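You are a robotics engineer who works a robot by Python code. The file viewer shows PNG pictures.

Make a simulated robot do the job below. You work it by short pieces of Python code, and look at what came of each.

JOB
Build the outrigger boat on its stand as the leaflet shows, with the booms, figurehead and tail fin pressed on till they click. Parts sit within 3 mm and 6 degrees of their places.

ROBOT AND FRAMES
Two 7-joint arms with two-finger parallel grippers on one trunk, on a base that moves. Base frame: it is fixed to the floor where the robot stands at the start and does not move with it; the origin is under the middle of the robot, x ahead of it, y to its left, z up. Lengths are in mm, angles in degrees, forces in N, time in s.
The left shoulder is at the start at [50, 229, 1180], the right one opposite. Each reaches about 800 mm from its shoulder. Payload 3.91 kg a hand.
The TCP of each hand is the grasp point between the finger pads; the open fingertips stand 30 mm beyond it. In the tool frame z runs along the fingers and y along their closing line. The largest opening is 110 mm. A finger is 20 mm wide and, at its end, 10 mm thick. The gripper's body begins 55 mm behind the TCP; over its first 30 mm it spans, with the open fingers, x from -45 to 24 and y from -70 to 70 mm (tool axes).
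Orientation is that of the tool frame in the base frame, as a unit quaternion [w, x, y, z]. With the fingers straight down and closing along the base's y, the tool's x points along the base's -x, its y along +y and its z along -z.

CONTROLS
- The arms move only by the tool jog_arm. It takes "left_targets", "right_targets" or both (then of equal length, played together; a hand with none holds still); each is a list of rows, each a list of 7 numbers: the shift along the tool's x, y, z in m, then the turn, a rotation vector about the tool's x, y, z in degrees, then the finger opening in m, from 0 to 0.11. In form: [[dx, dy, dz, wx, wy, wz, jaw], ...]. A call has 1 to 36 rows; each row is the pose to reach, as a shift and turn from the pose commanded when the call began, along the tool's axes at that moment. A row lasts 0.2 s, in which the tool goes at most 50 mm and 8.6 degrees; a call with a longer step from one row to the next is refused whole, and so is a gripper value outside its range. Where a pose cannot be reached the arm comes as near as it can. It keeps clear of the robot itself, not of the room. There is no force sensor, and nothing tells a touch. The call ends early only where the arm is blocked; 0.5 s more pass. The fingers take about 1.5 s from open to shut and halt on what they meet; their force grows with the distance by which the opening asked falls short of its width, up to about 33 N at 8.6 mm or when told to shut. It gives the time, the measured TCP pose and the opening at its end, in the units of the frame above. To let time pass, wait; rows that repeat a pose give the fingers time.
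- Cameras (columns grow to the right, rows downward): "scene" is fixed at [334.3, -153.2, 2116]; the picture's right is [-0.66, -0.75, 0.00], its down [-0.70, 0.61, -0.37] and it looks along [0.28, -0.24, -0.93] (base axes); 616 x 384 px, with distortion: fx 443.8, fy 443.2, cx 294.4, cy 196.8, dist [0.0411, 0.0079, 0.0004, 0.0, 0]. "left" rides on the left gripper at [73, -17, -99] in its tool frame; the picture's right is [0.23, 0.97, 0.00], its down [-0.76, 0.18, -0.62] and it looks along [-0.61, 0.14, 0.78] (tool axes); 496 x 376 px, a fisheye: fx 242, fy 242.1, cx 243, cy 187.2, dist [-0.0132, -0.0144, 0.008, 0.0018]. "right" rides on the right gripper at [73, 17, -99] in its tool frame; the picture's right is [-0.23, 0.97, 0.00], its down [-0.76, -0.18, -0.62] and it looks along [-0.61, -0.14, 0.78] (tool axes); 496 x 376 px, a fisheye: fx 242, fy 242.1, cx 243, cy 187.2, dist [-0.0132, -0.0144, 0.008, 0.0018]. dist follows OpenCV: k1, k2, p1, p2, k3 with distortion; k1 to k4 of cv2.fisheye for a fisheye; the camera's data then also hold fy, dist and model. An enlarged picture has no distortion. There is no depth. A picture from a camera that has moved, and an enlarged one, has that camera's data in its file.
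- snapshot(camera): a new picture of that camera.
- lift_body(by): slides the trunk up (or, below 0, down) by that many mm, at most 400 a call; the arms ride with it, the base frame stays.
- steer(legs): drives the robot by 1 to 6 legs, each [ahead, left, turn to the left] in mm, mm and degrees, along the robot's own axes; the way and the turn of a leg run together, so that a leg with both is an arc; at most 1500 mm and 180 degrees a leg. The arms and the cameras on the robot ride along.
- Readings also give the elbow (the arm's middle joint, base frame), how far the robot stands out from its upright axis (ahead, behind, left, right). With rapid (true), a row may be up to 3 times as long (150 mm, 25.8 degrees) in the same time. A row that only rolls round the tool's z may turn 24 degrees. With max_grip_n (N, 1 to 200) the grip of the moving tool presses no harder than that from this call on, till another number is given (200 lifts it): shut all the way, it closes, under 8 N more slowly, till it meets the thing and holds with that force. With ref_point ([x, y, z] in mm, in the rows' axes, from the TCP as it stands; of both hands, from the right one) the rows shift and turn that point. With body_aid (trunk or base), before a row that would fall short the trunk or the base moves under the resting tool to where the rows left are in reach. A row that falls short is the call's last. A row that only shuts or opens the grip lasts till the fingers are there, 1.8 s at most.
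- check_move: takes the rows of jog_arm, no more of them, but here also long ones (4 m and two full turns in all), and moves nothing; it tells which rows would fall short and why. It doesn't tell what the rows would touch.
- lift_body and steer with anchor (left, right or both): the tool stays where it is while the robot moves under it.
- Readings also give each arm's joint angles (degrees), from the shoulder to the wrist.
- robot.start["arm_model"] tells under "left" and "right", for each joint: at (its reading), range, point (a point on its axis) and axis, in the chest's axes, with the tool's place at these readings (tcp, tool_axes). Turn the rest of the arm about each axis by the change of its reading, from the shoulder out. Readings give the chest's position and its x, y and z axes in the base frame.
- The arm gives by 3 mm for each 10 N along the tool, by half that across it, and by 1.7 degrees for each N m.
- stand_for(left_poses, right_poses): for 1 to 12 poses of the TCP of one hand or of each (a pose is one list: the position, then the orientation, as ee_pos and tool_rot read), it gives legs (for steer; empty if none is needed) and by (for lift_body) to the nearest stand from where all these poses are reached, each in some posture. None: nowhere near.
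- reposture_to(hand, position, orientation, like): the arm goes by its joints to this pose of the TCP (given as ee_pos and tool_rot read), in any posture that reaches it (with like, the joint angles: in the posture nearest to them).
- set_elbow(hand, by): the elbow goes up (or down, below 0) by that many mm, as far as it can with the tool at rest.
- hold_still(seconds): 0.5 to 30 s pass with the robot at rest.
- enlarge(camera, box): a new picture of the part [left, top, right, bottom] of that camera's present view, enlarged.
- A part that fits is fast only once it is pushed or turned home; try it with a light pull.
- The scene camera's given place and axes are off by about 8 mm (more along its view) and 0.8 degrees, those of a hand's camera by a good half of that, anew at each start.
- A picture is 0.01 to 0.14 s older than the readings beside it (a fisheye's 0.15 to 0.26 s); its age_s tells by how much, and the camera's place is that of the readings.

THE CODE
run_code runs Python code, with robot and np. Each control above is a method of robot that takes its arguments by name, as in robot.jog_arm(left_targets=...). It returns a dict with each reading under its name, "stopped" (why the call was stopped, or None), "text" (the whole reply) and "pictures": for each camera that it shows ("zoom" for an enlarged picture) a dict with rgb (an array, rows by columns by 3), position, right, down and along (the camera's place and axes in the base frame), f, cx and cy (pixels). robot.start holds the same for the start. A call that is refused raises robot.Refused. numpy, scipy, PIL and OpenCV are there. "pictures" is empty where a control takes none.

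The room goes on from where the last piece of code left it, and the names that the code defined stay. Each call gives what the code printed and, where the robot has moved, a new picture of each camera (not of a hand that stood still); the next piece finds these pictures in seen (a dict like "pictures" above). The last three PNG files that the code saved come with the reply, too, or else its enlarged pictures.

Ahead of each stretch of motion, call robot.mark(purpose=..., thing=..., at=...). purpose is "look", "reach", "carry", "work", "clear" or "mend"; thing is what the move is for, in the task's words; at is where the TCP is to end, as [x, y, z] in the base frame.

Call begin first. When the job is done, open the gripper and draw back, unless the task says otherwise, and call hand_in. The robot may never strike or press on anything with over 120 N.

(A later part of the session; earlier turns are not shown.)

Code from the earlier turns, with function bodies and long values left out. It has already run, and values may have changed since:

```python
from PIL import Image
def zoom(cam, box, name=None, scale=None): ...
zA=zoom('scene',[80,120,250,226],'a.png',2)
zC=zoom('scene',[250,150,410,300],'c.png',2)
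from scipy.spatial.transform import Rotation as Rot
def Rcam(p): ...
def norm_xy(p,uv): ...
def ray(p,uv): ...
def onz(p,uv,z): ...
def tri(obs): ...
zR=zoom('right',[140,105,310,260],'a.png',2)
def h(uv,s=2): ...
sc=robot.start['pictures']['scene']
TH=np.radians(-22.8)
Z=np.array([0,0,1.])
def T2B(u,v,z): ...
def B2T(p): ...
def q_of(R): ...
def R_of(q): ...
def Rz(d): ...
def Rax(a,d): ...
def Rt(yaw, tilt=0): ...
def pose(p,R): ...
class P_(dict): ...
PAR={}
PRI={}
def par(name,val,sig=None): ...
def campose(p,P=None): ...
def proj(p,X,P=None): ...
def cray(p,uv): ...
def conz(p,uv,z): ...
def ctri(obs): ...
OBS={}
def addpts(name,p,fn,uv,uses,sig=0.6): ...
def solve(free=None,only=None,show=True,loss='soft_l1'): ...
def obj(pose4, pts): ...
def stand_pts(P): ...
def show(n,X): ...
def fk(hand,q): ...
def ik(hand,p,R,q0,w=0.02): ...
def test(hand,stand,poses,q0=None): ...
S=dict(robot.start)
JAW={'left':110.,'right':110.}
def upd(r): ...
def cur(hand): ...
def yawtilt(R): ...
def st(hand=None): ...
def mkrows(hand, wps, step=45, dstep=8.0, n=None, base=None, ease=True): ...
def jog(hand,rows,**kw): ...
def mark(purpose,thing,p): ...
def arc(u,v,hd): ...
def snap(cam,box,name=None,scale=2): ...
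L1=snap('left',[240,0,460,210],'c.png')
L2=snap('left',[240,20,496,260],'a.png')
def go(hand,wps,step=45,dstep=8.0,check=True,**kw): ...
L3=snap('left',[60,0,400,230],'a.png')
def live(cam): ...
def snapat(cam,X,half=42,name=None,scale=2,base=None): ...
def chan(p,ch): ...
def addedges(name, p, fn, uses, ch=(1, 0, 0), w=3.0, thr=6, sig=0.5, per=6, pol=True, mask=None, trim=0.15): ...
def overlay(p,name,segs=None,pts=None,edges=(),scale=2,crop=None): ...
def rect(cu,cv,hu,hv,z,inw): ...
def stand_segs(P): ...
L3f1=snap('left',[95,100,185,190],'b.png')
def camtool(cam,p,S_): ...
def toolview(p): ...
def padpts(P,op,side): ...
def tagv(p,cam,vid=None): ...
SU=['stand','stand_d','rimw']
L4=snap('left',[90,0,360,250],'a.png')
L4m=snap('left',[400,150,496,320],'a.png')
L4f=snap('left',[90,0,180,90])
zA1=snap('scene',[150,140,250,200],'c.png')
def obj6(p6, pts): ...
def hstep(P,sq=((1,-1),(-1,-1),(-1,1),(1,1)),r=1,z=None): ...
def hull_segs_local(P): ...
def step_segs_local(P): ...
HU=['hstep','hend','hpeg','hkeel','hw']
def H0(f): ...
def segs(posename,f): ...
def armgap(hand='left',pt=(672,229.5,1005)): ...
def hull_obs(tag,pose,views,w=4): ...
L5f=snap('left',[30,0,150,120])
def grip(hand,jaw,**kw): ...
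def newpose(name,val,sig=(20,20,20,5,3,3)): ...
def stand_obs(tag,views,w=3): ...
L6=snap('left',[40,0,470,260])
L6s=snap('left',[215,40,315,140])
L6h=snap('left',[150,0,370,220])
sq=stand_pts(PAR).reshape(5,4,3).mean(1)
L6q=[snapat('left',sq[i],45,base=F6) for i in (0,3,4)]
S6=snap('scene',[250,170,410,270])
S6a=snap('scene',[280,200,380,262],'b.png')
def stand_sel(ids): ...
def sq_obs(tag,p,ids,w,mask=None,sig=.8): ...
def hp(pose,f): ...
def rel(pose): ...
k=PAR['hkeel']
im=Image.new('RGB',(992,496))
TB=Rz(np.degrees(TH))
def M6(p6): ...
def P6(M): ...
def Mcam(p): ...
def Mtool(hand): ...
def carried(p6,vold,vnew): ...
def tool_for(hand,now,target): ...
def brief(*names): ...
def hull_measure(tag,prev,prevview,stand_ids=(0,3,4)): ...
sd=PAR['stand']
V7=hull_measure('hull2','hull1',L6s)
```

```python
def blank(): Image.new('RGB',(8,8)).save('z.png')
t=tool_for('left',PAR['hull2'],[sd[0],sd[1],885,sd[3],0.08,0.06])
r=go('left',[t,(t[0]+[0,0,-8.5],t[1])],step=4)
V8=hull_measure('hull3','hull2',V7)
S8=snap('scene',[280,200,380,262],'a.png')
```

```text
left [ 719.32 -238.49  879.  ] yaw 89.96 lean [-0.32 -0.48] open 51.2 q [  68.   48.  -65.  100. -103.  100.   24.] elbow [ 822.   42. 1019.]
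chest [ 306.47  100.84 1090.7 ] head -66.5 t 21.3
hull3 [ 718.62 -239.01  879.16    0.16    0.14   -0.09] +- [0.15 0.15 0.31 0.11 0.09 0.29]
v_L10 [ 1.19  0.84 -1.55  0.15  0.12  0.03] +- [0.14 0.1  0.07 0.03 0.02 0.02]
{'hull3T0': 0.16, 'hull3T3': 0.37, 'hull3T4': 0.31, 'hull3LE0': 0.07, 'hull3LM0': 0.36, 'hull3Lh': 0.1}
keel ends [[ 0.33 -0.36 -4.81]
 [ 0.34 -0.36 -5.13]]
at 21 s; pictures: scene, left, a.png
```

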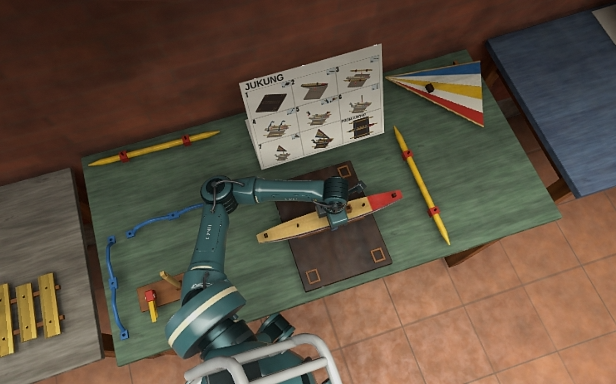

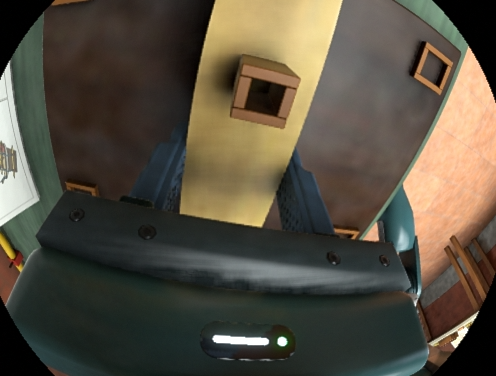

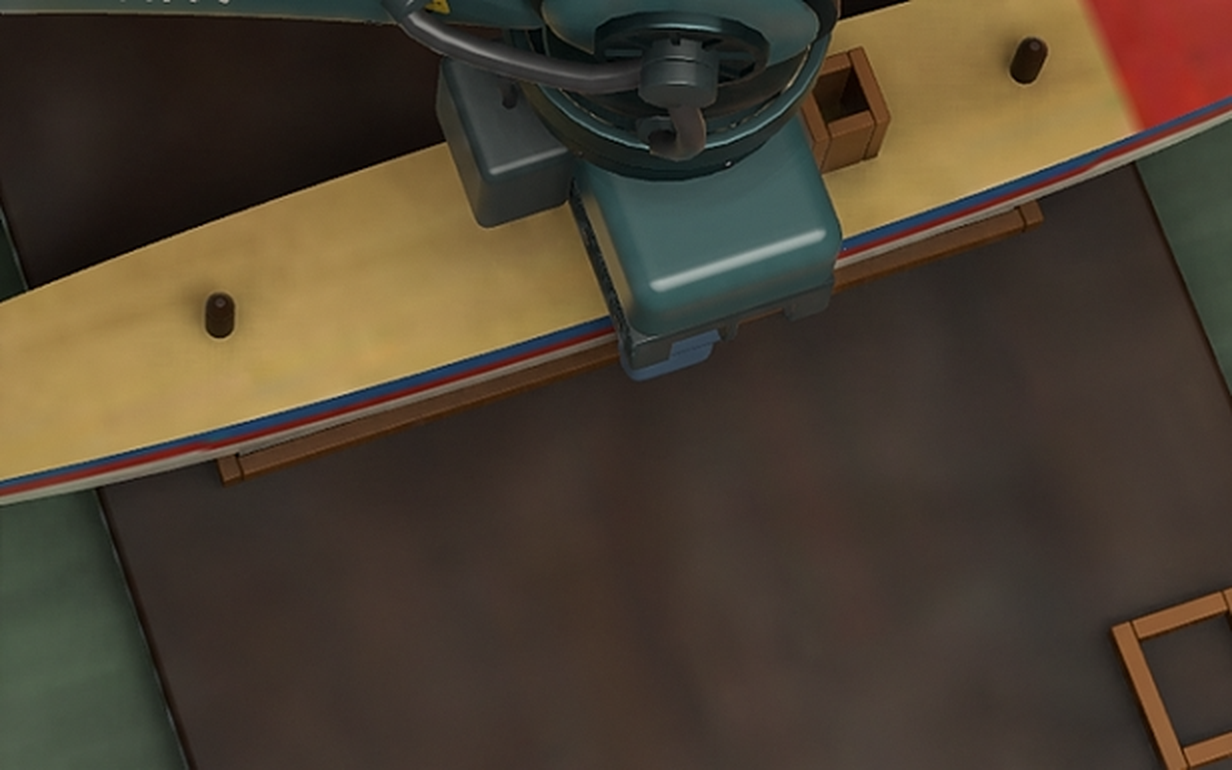

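```python
def nudge(hand,d,n=1,jaw=None,**kw):
    t,R=cur(hand);dl=R.T@T2B(*d)/1000;j=(JAW[hand] if jaw is None else jaw)/1000
    r=jog(hand,[[float(x) for x in dl*(i+1)/n]+[0,0,0,j] for i in range(n)],**kw);st(hand);return r
r=nudge('left',(0,0,-7),2)
V9=hull_measure('hull4','hull3',V8)
p=L6q[1]
# rim height from the foot of a rim's corner; table height from the float's block
for z in (-5,-6,-7,-8,-9): print(z,proj(p,obj(PAR['stand'],[(140-18.53,-100+16.53,z)]))[0])
show('block foot',ctri([(L4,h((300,247))),(zA,h((755,194)))]));show('block foot2',ctri([(L4,h((298,150))),(zA,h((804,181)))]))
show('block top',ctri([(L4,h((261,131))),(zA,h((791,149)))]));show('block top2',ctri([(L4,h((155,93))),(zA,h((778,106)))]));show('block top3',ctri([(L4,h((168,206))),(zA,h((731,115)))]))
overlay(p,'a.png',crop=(500,350,900,650));
```

```text
left [ 719.23 -238.52  878.9 ] yaw 89.96 lean [-0.32 -0.89] open 51.2 q [  68.   48.  -65.  100. -103.  100.   24.] elbow [ 820.   41. 1017.]
chest [ 306.83  101.53 1090.8 ] head -66.5 t 22.0
hull4 [ 718.43 -238.85  878.15    0.13    0.02   -0.01] +- [0.16 0.15 0.31 0.11 0.09 0.29]
v_L11 [ 0.52 -0.44 -0.02 -0.12 -0.03 -0.02] +- [0.14 0.1  0.07 0.03 0.02 0.02]
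{'hull4T0': 0.12, 'hull4T3': 0.44, 'hull4T4': 0.37, 'hull4LE0': 0.07, 'hull4LM0': 0.34, 'hull4Lh': 0.1}
keel ends [[ 0.22 -0.11 -5.97]
 [ 0.33 -0.11 -6.  ]]
-5 [363.88 279.28]
-6 [365.74 280.08]
-7 [367.58 280.86]
-8 [369.39 281.64]
-9 [371.17 282.4 ]
block foot [1112.74  117.37  795.34] [0.06, 0.06]
block foot2 [1110.64   94.6   798.25] [0.0, 0.0]
block top [1108.78   94.41  829.91] [1.12, 1.12]
block top2 [1135.27   94.42  825.76] [0.39, 0.39]
block top3 [1140.82  116.27  818.88] [0.27, 0.27]
at 22 s; pictures: scene, a.png
```

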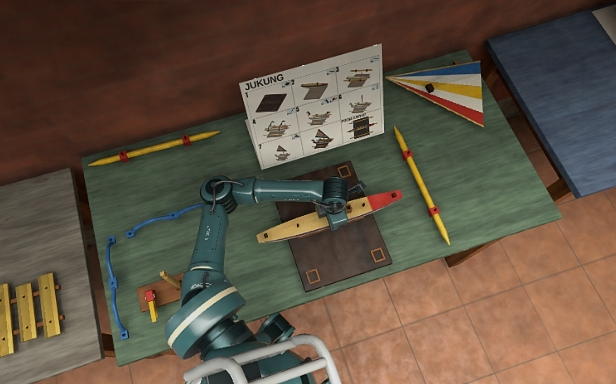

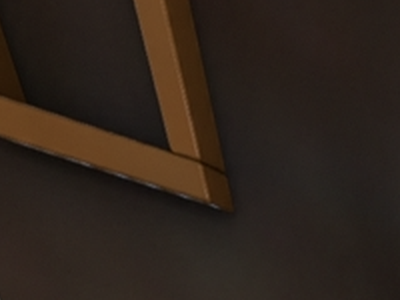

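```python
tagv(L3f1,'left','L3')
show('leaf foot',ctri([(L1,h((611,810))),(L2,h((773,727))),(L3,h((449,705))),(L3f1,h((935,767))),(zC,h((266,100)))]))
show('plate foot NL',ctri([(L1,h((362,414))),(L2,h((558,299))),(zR,h((902,299)))]))
show('plate top NL',ctri([(L1,h((374,413))),(L2,h((579,290))),(zR,h((905,318)))]))
show('keel foot fore',ctri([(L1,h((924,646))),(zA1,h((671,484)))]))
a=snap('scene',[285,222,325,247],'a.png');b=snap('scene',[335,200,375,225],'b.png')
Rk=snap('right',[420,40,496,190],'c.png')
```

```text
leaf foot [952.63 -95.88 805.07] [1.54, 1.03, 0.51, 1.5, 0.6]
plate foot NL [ 544.32 -104.72  801.8 ] [0.84, 0.71, 0.15]
plate top NL [ 545.68 -105.34  814.02] [0.17, 0.09, 0.25]
keel foot fore [980.75  82.52 804.84] [0.31, 0.31]
at 22 s; pictures: a.png, b.png, c.png
```

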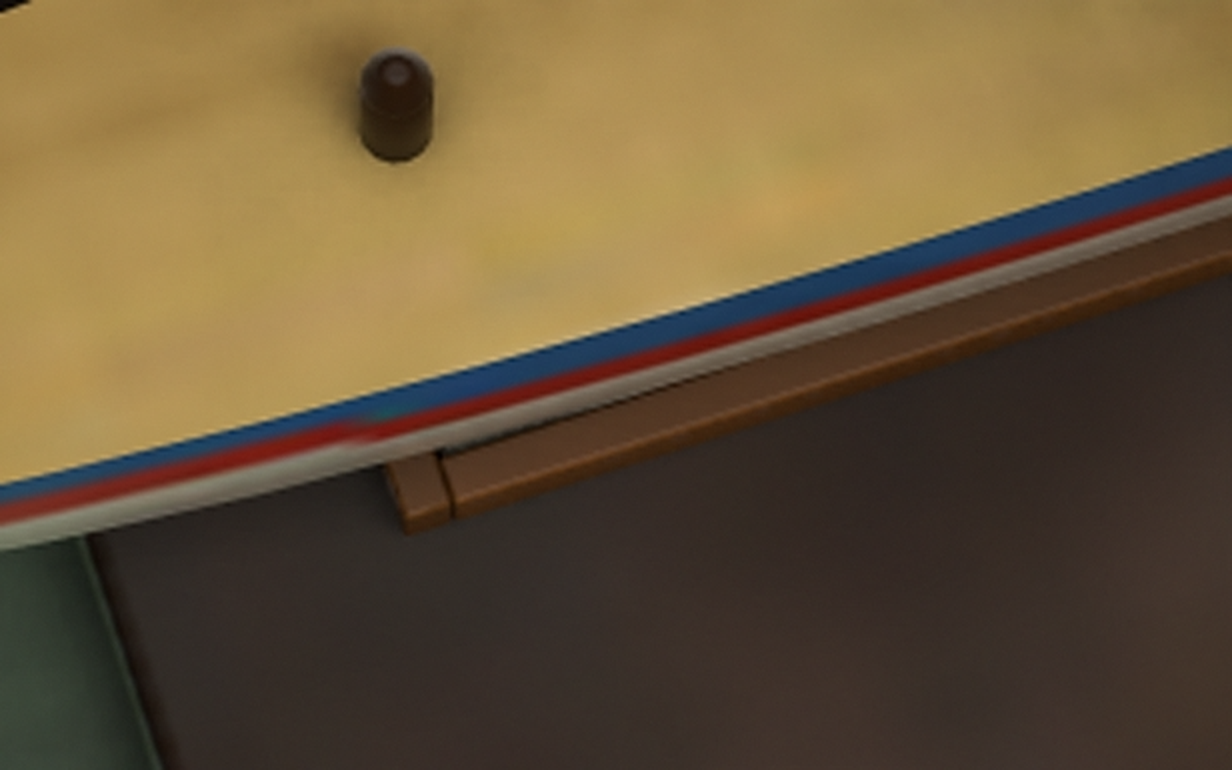

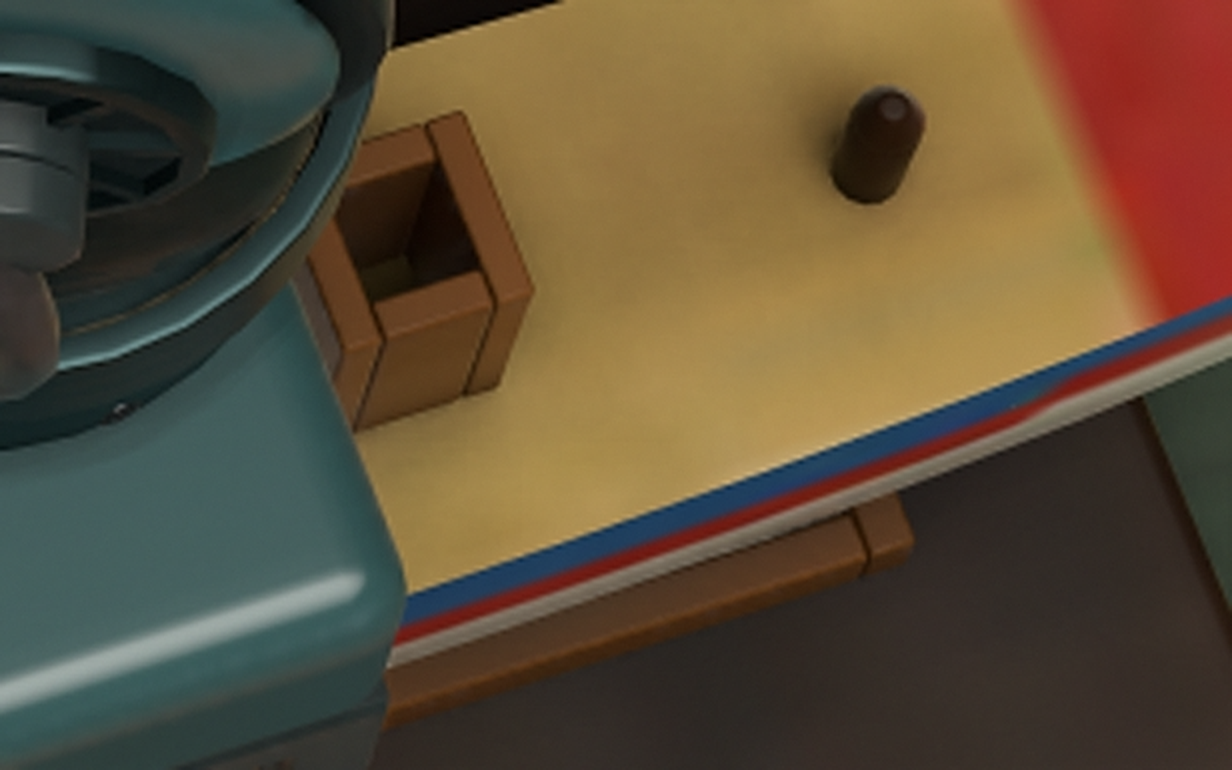

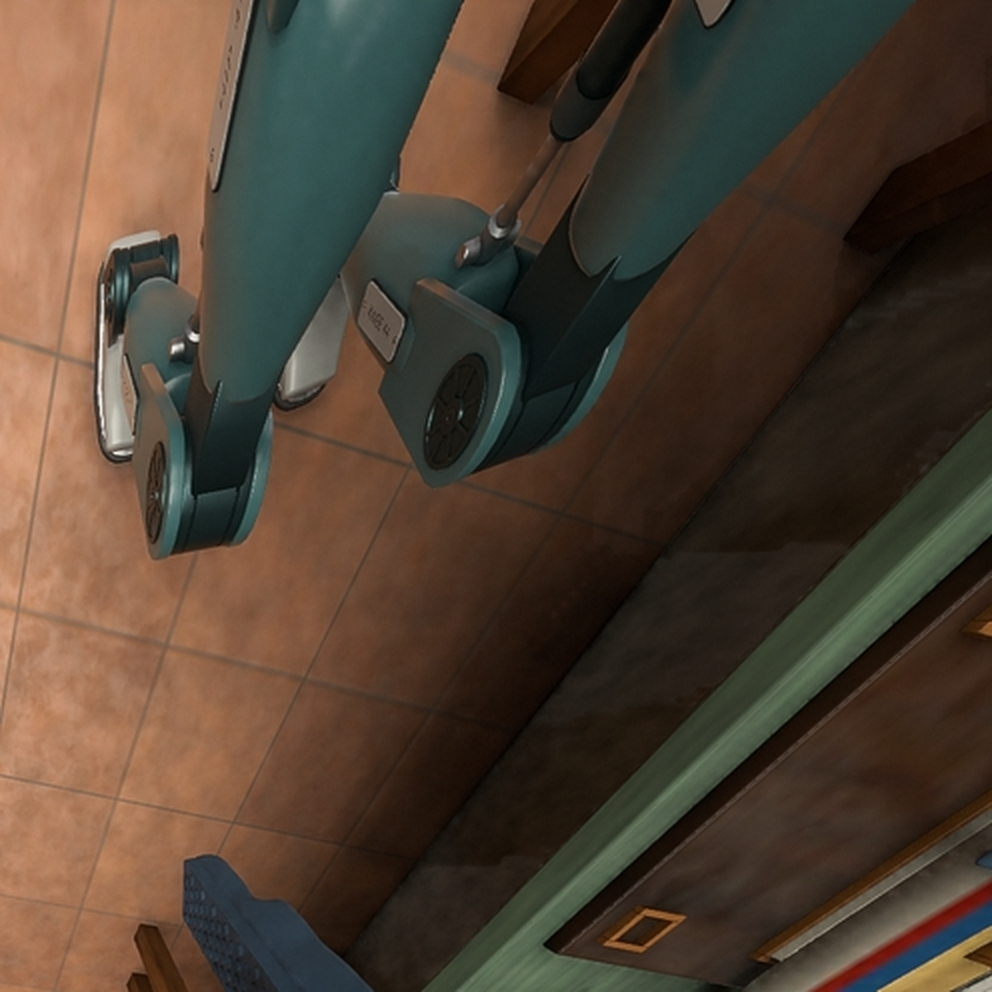

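```python
FR=live('right');print(proj(FR,obj(PAR['stand'],[(-16.8,-100,0),(-16.8,0,0),(-16.8,100,0)])))
Rk=snap('right',[455,100,496,190],'a.png');print(Rk['f'],Rk['cx'],Rk['cy'])
Rk2=snap('right',[476,140,496,180],'b.png');print(Rk2['f'],Rk2['cx'],Rk2['cy'])
```

```text
[[486.53 179.  ]
 [505.54 146.52]
 [522.83 111.88]]
229.1 4.4 491.2
1353.2 -2018.2 513.2
at 22 s; pictures: a.png, b.png
```

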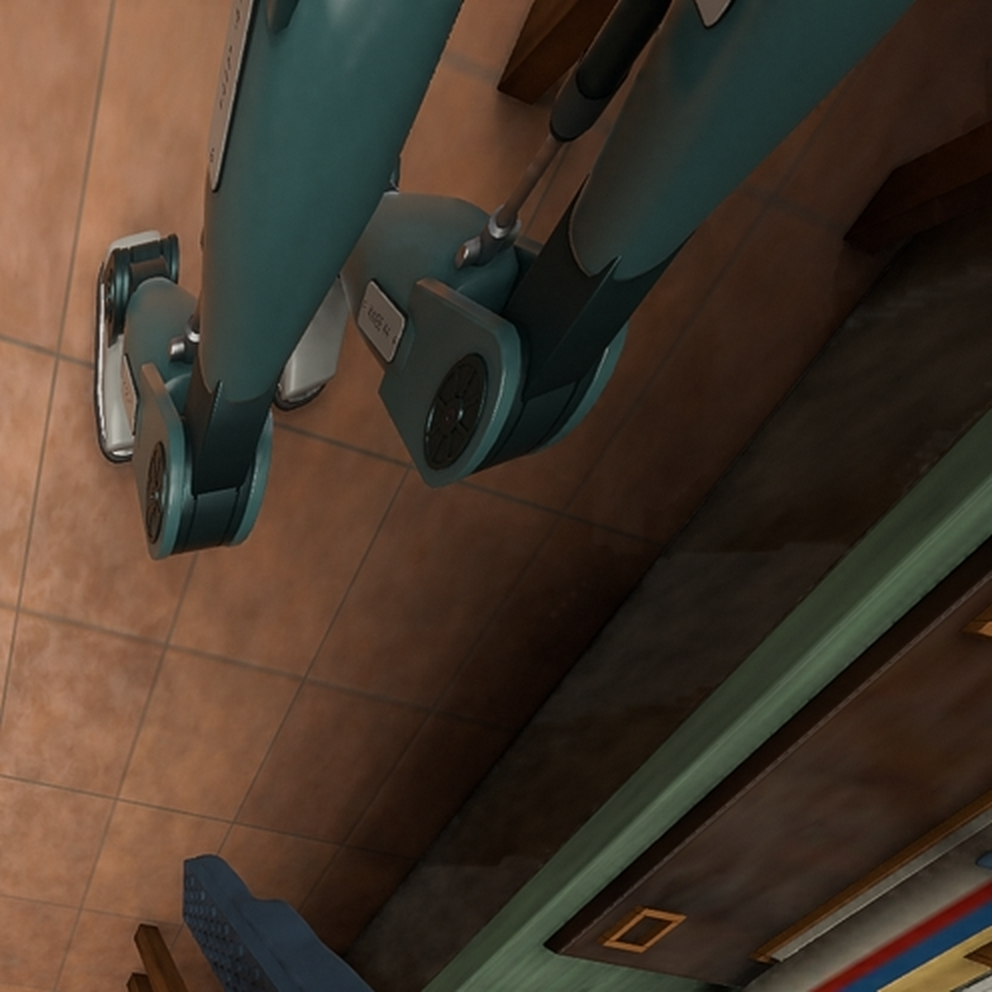

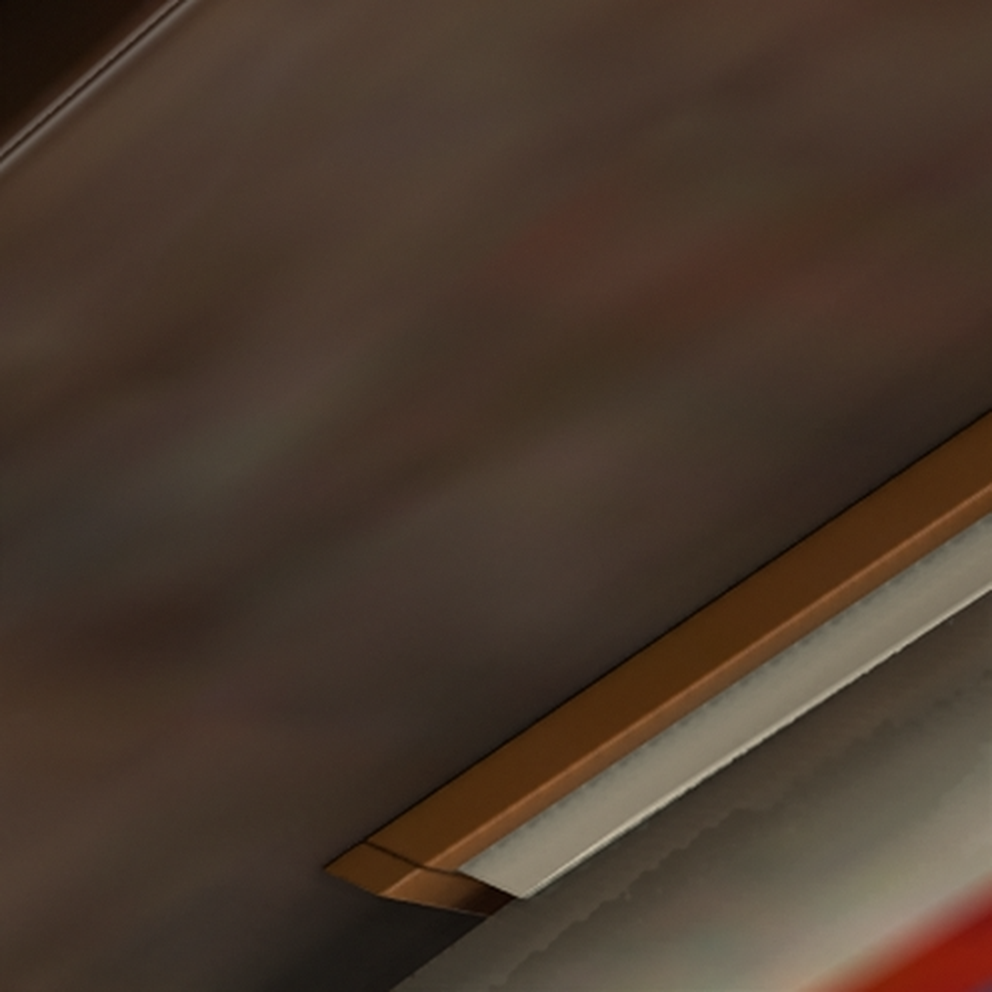

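```python
im=Image.new('RGB',(1200,600))
im.paste(overlay(L1,None,pts=obj6(PAR['hull0'],[(-16,-100,-55),(-16,-100,-61),(-16,-100,-48)]),scale=8,crop=(3500,2350,3968,2950)),(0,0))
im.paste(overlay(zA1,None,pts=obj6(PAR['hull0'],[(-16,-100,-55),(-16,-100,-61),(-16,-100,-48)]),scale=8,crop=(2300,1700,3000,2300)),(480,0));im.save('a.png')
overlay(Rk2,'b.png',stand_sel([1])(PAR),obj6(PAR['hull4'],[(-16,-100,-55),(-16,-100,-48)]),crop=(250,700,750,992));
```

```text
at 22 s; pictures: a.png, b.png
```

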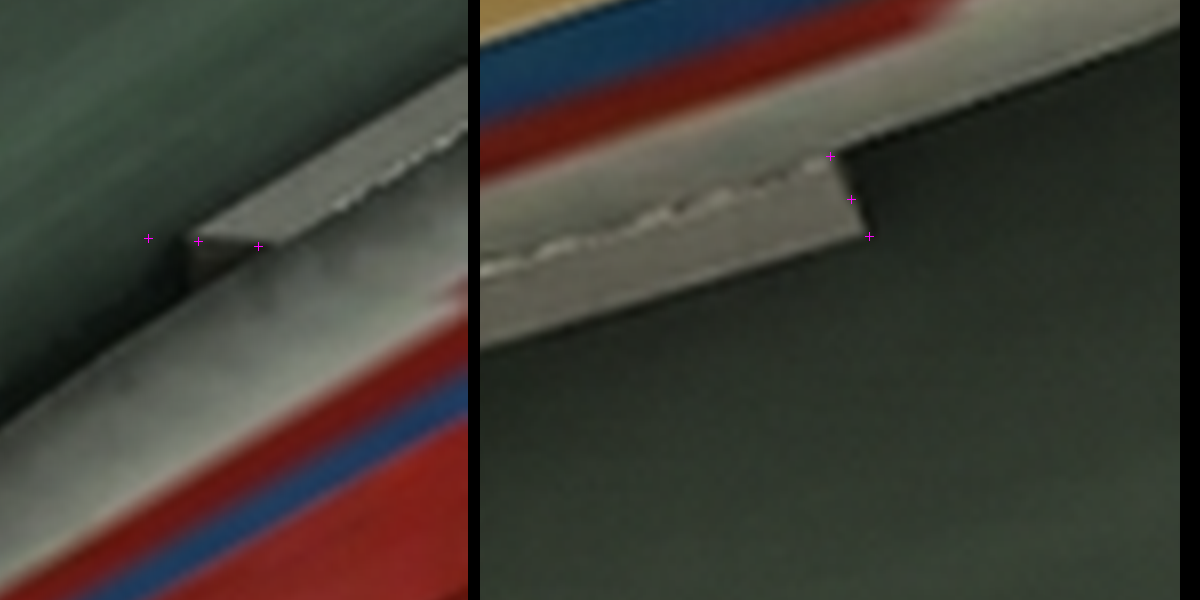

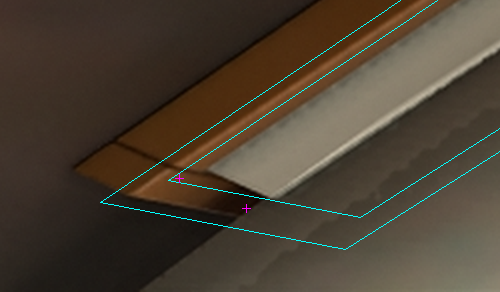

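```python
mark('clear','hull',(718.5,-238.5,960))
t,R=cur('left');up=R.T@Z/1000
r=jog('left',[list(up*7)+[0,0,0,0.0],list(up*7)+[0,0,0,0.070]]);st('left')
r=upd(robot.lift_body(by=80));st('left')
im=Image.new('RGB',(1984,992));im.paste(overlay(L4f,None),(0,0));im.paste(overlay(L5f,None),(992,0));im.save('a.png')
Sf1=snap('scene',[84,122,224,176],'b.png')
```

```text
left [ 718.49 -238.83  877.6 ] yaw 89.96 lean [-0.25 -0.38] open 70.0 q [  68.   48.  -65.  100. -103.  100.   24.] elbow [ 822.   40. 1018.]
chest [ 305.91  101.15 1090.7 ] head -66.5 t 22.7
left [ 718.87 -237.92  956.9 ] yaw 90.05 lean [ 0.   -0.41] open 70.0 q [  69.   48.  -66.  100. -102.  100.   24.] elbow [ 820.   42. 1102.]
chest [ 306.62  100.47 1168.5 ] head -66.5 t 24.2
at 24 s; pictures: scene, right, left, a.png, b.png
```

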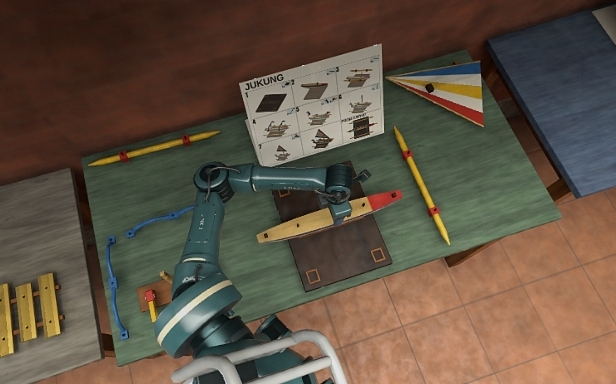

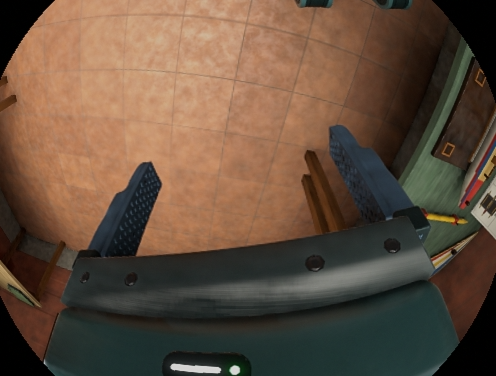

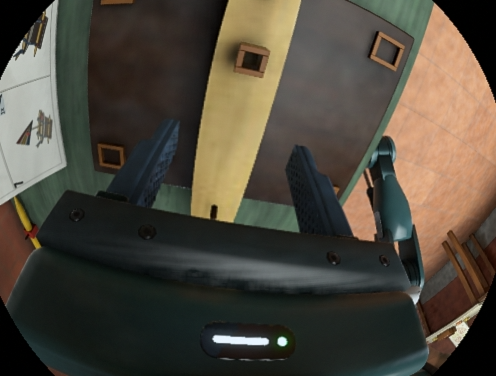

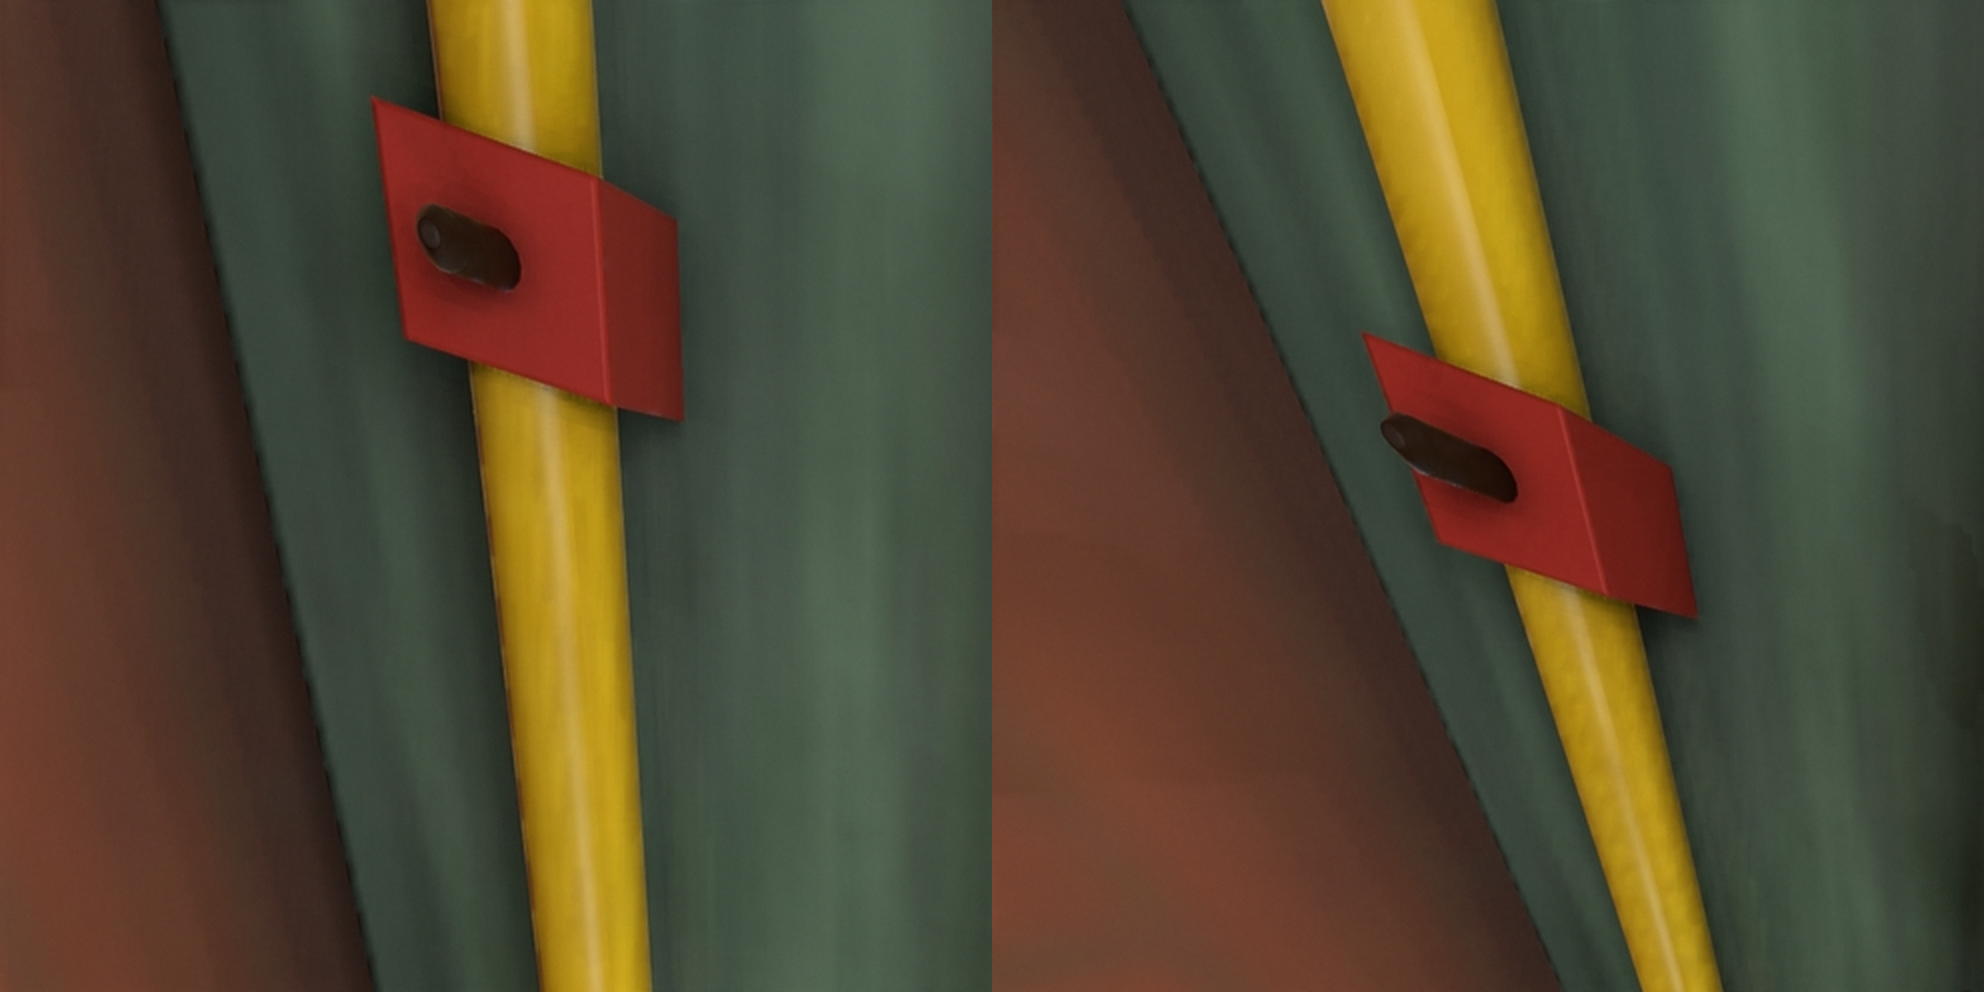

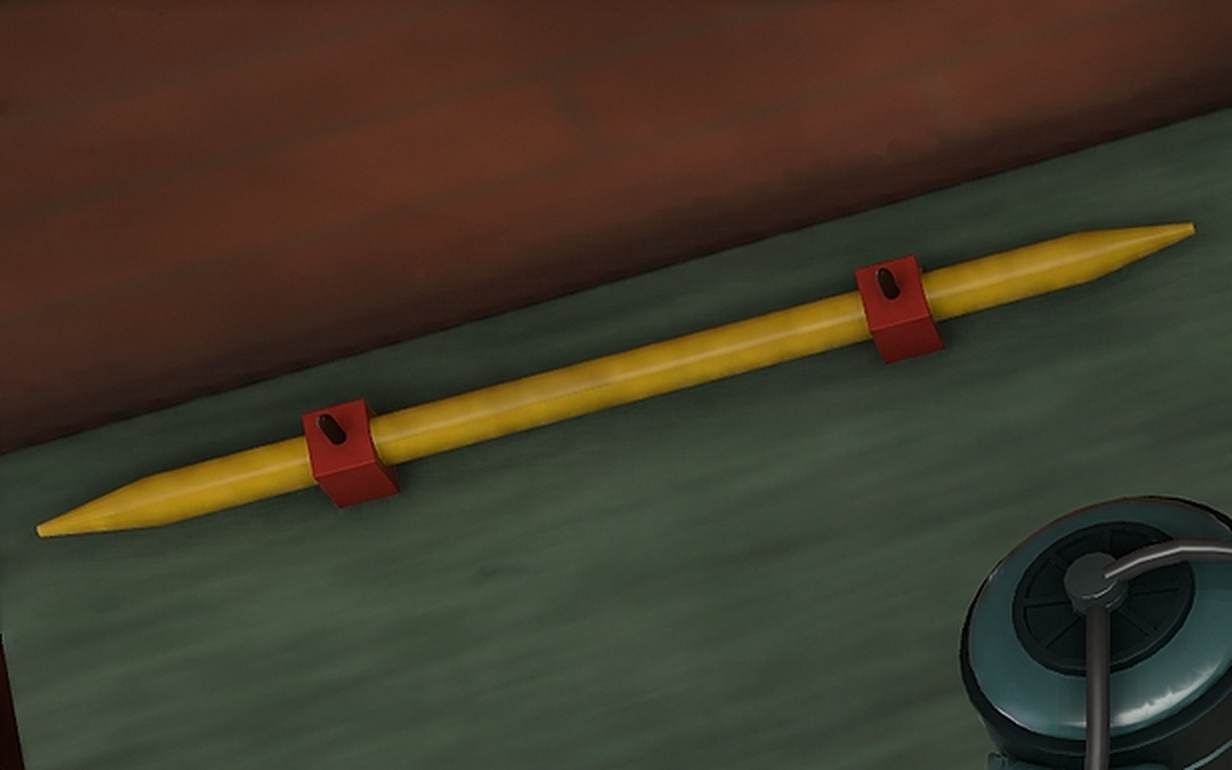

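```python
show('wall foot',conz(Rk,h([(345,945),(640,575),(850,315)]),0))
show('table far edge',conz(Sf1,h([(0,455),(1231,109)]),799))
show('teal top',conz(S6a,h([(675,280),(845,228)]),891+115));show('teal bot',conz(S6a,h([(655,325),(862,262)]),891+80));show('dark',conz(S6a,h([(652,355),(850,293)]),891+58))
tv=toolview(L4m);o,d=cray(tv,h([(645,620),(487,332),(470,345)]));print([o+dd*((xx-o[0])/dd[0]) for dd,xx in zip(d,(24,22,24))])
par('fl',[13,11,30,100,17,10,15],[2,2,5,2,4,3,4]) # block half u, half v, height, block v, peg height, radius, axis z
par('float0',[1124,203,799,-1.8,0,0],[30,30,10,5,.03,.03])
def blk(P,s,codes):
    a,b,hh,v=P['fl'][:4];L=[]
    for c in codes:
        if c=='base': L.append((0,s*v,hh))
        elif c=='tip': L.append((0,s*v,hh+P['fl'][4]))
        else: L.append(({'+':a,'-':-a}[c[0]],s*v+{'+':b,'-':-b}[c[1]],{'t':hh,'b':0}[c[2]]))
    return np.array(L,float)
C6=['+-t','--t','-+t','++t','--b','-+b','tip']
addpts('f0a',L4f,hp('float0',lambda P:blk(P,-1,C6)),h([(371,95),(595,178),(609,403),(405,337),(678,222),(684,422),(430,236)]),['float0','fl'],1)
addpts('f0b',L5f,hp('float0',lambda P:blk(P,-1,C6)),h([(370,332),(568,405),(614,595),(447,543),(680,467),(707,620),(402,435)]),['float0','fl'],1)
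addpts('f0c',Sf1,hp('float0',lambda P:np.r_[blk(P,-1,C6),blk(P,1,C6)]),h([(915,255),(931,317),(873,332),(855,269),(945,347),(888,364),(883,273),(364,399),(376,458),(315,475),(303,415),(400,490),(339,508),(324,420)]),['float0','fl'],.7)
solve(free=['fl'],only=['f0'])
```

```text
wall foot [[1177.73 -797.54    0.  ]
 [1187.91   35.21    0.  ]
 [1195.28  324.13    0.  ]] 
table far edge [[1174.11  429.85  799.  ]
 [1174.54  -30.62  799.  ]] 
teal top [[ 661.31 -219.44 1006.  ]
 [ 660.98 -257.02 1006.  ]] 
teal bot [[ 662.51 -218.48  971.  ]
 [ 661.98 -265.55  971.  ]] 
dark [[ 662.02 -219.5   949.  ]
 [ 661.85 -265.44  949.  ]] 
[array([  24.  ,   48.12, -100.81]), array([ 22.  ,  55.91, -74.09]), array([ 24.  ,  48.45, -77.34])]
fl [ 13.03  11.02  26.25 100.11  15.78  10.    15.  ] +- [0.09 0.06 0.35 0.12 0.25 3.   4.  ]
float0 [1126.6   205.57  797.09   -1.25    0.      0.  ] +- [0.28 0.11 0.55 0.07 0.03 0.03]
{'f0a': 0.66, 'f0b': 0.53, 'f0c': 1.21}
at 24 s; pictures: none, as the robot has not moved
```

```python
def cyl_segs(pose,p,spans):
    def f(P):
        o,_=campose(p,P);L=[]
        for a,b in spans:
            A,B=obj6(P[pose],[(0,a,P['fl'][6]),(0,b,P['fl'][6])]);t=(B-A)/np.linalg.norm(B-A)
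            w=(o-A)-((o-A)@t)*t;D=np.linalg.norm(w);w/=D;n=np.cross(t,w);r=P['fl'][5];k=r/D
            for s in(1,-1):
                off=r*(s*n*np.sqrt(1-k*k)+w*k);L.append([A+off,B+off,A+w*r])
        return np.array(L)
    return f
def cyl_obs(tag,pose,p,spans,w,mask=None,sig=.7): return addedges(tag,p,cyl_segs(pose,p,spans),[pose,'fl'],ch=(.5,.8,-1),w=w,thr=8,sig=sig,per=12,mask=mask)
PAR['fl'][6]=13;PRI['fl'][0][6]=13;PRI['fl'][1][6]=.5
for w in (6,3):
    cyl_obs('f0d','float0',L4f,[(-140,-114),(-85,-20)],w);cyl_obs('f0e','float0',L5f,[(-150,-114),(-85,-20)],w);cyl_obs('f0f','float0',Sf1,[(-160,-118),(-80,80),(118,160)],w/2)
    solve(free=['fl'],only=['f0'],show=w==3)
f=PAR['float0'];Rf=Rt(90+f[3],10);ax=B2T(Rf[:,2]);Gf=np.array([f[0],f[1],f[2]+13])-24*ax;print(Gf)
mark('reach','float',Gf)
r=go('left',[((830,-90,958),Rt(90,3),58),((985,95,945),Rt(89.5,7),46),(Gf-50*ax,Rf,38)]);print(armgap());blank()
```

```text
fl [13.02 10.96 25.79 99.99 15.7  10.12 13.65] +- [0.09 0.06 0.33 0.11 0.25 0.26 0.44]
float0 [1125.99  205.5   798.29   -1.18    0.      0.  ] +- [0.22 0.11 0.43 0.05 0.03 0.03]
{'f0a': 0.88, 'f0b': 0.65, 'f0c': 1.19, 'f0d': 1.02, 'f0e': 0.31, 'f0f': 0.44}
[1121.82  205.5   834.92]
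left [1111.85  204.97  880.6 ] yaw 88.73 lean [ 9.38 -0.03] open 38.8 q [ 56.  98. -89.  56. -70.  57. -69.] elbow [ 816.  282. 1184.]
chest [ 306.57  100.34 1170.6 ] head -66.5 t 27.8
173
at 28 s; pictures: scene, left, z.png
```

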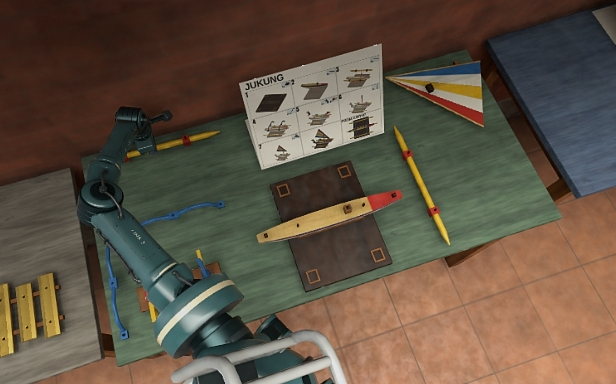

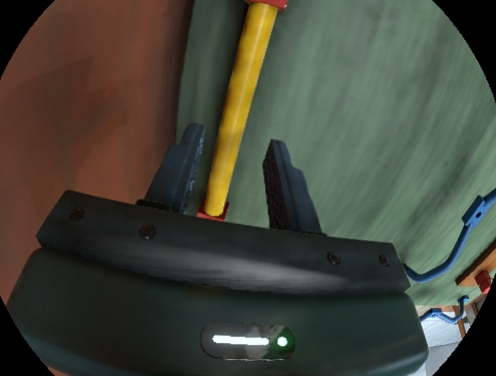

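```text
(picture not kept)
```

```python
F10=live('left');L10=snap('left',[150,0,340,230]);L10b=snap('left',[220,0,310,60])
for w in (6,3):
    cyl_obs('f0g','float0',L10,[(-85,80)],w)
    solve(free=['fl','v_'+L10['vid']],only=['f0'],show=w==3)
overlay(L10,'a.png',cyl_segs('float0',L10,[(-85,80)])(PAR),hp('float0',lambda P:blk(P,-1,C6))(PAR),edges=['f0g'],scale=1)
f=PAR['float0'];Gf=np.array([f[0],f[1],f[2]+13.3])-24*ax+[0,0,.5];print(Gf)
r=go('left',[(Gf-15*ax,Rf,36),(Gf,Rf,35)],step=25)
```

```text
fl [13.08 10.97 25.38 99.99 15.73  9.4  14.48] +- [0.09 0.06 0.32 0.11 0.25 0.12 0.32]
float0 [1126.07  205.5   798.59   -1.18    0.      0.  ] +- [0.19 0.1  0.42 0.05 0.03 0.03]
v_L14 [-0.83 -0.11 -0.17  0.01 -0.03 -0.02] +- [0.23 0.39 0.4  0.05 0.05 0.05]
{'f0a': 0.88, 'f0b': 0.8, 'f0c': 1.19, 'f0d': 0.92, 'f0e': 0.22, 'f0f': 0.35, 'f0g': 0.32}
[1121.9   205.5   836.03]
left [1122.22  204.56  837.9 ] yaw 88.86 lean [10.  -0.3] open 35.4 q [ 53.  91. -95.  47. -61.  51. -74.] elbow [ 826.  256. 1161.]
chest [ 306.7   100.29 1170.6 ] head -66.5 t 28.7
at 29 s; pictures: scene, left, a.png
```

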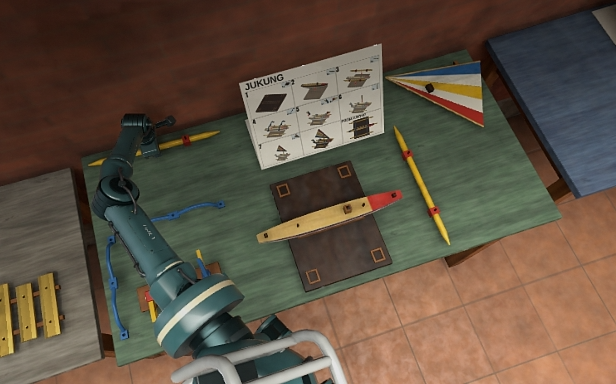

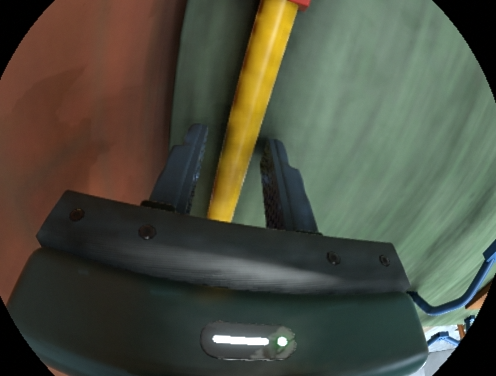

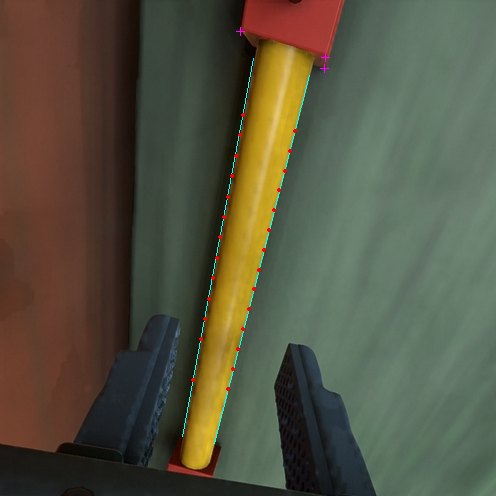

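```python
r=jog('left',[[0,0,.0012,0,0,0,.032],[0,0,.0012,0,0,0,0]]);st('left')
if 14<S['left_opening']<22:
    sd=PAR['stand'];far=B2T(obj(sd,[(140,0,0)])[0]);print(far)
    t=tool_for('left',PAR['float0'],[far[0],far[1],sd[2]+9,sd[3],0,0]);print(t[0])
    p0=B2T(cur('left')[0])
    mark('carry','float',t[0])
    r=go('left',[(p0+[-8,0,40],Rf),((1050,195,915),Rf),((915,90,922),t[1]),((866,-130,918),t[1]),(t[0]+[1,10,18],t[1]),t],step=42);print(armgap())
blank()
```

```text
left [1122.45  204.77  836.2 ] yaw 88.87 lean [10.16 -0.27] open 16.5 q [ 53.  91. -95.  47. -61.  51. -75.] elbow [ 827.  257. 1160.]
chest [ 306.57  100.34 1170.6 ] head -66.5 t 29.4
[ 858.13 -238.36  823.14]
[ 854.53 -239.17  869.75]
left [ 856.3 -239.7  866.3] yaw 89.97 lean [10.25  0.17] open 16.5 q [  62.   50.  -68.   80. -118.   88.    4.] elbow [ 822.   60. 1079.]
chest [ 306.7   100.29 1170.5 ] head -66.5 t 33.2
175
at 33 s; pictures: scene, left, z.png
```

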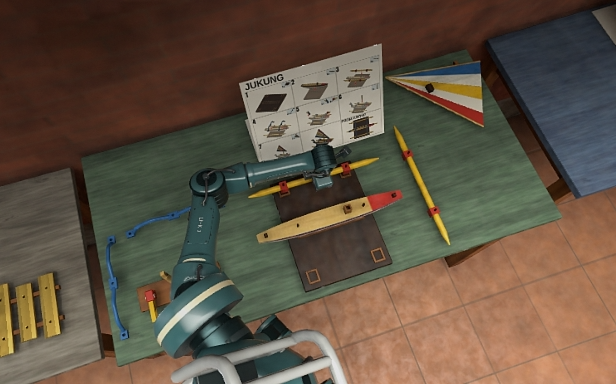

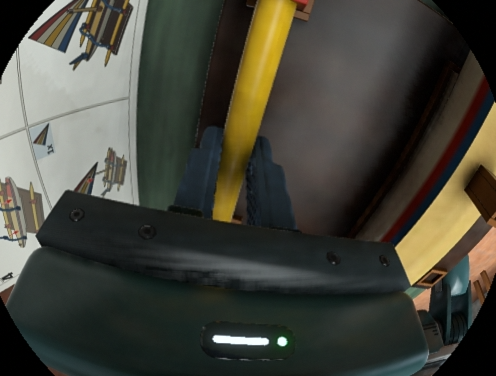

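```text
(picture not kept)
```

```python
F11=live('left');L11=snap('left',[180,0,380,230]);L11b=snap('left',[215,0,335,30],'a.png');print(L11b['f'])
SC=sc
Sa=snapat('scene',sq[4]+[0,0,15],26,base=sc);Sb=snapat('scene',sq[3]+[0,0,15],26,base=sc)
Sw=snap('scene',[244,140,388,230])
def side(name,*ps,scale=2,**kw):
    ims=[overlay(p,None,scale=scale,**kw) if isinstance(p,dict) else p for p in ps]
    im=Image.new('RGB',(sum(i.width for i in ims),max(i.height for i in ims)));x=0
    for i in ims: im.paste(i,(x,0));x+=i.width
    im.save(name)
side('b.png',overlay(Sa,None,crop=(316,85,916,685)),overlay(Sb,None,crop=(316,85,916,685)))
```

```text
732.4
at 33 s; pictures: a.png, b.png
```

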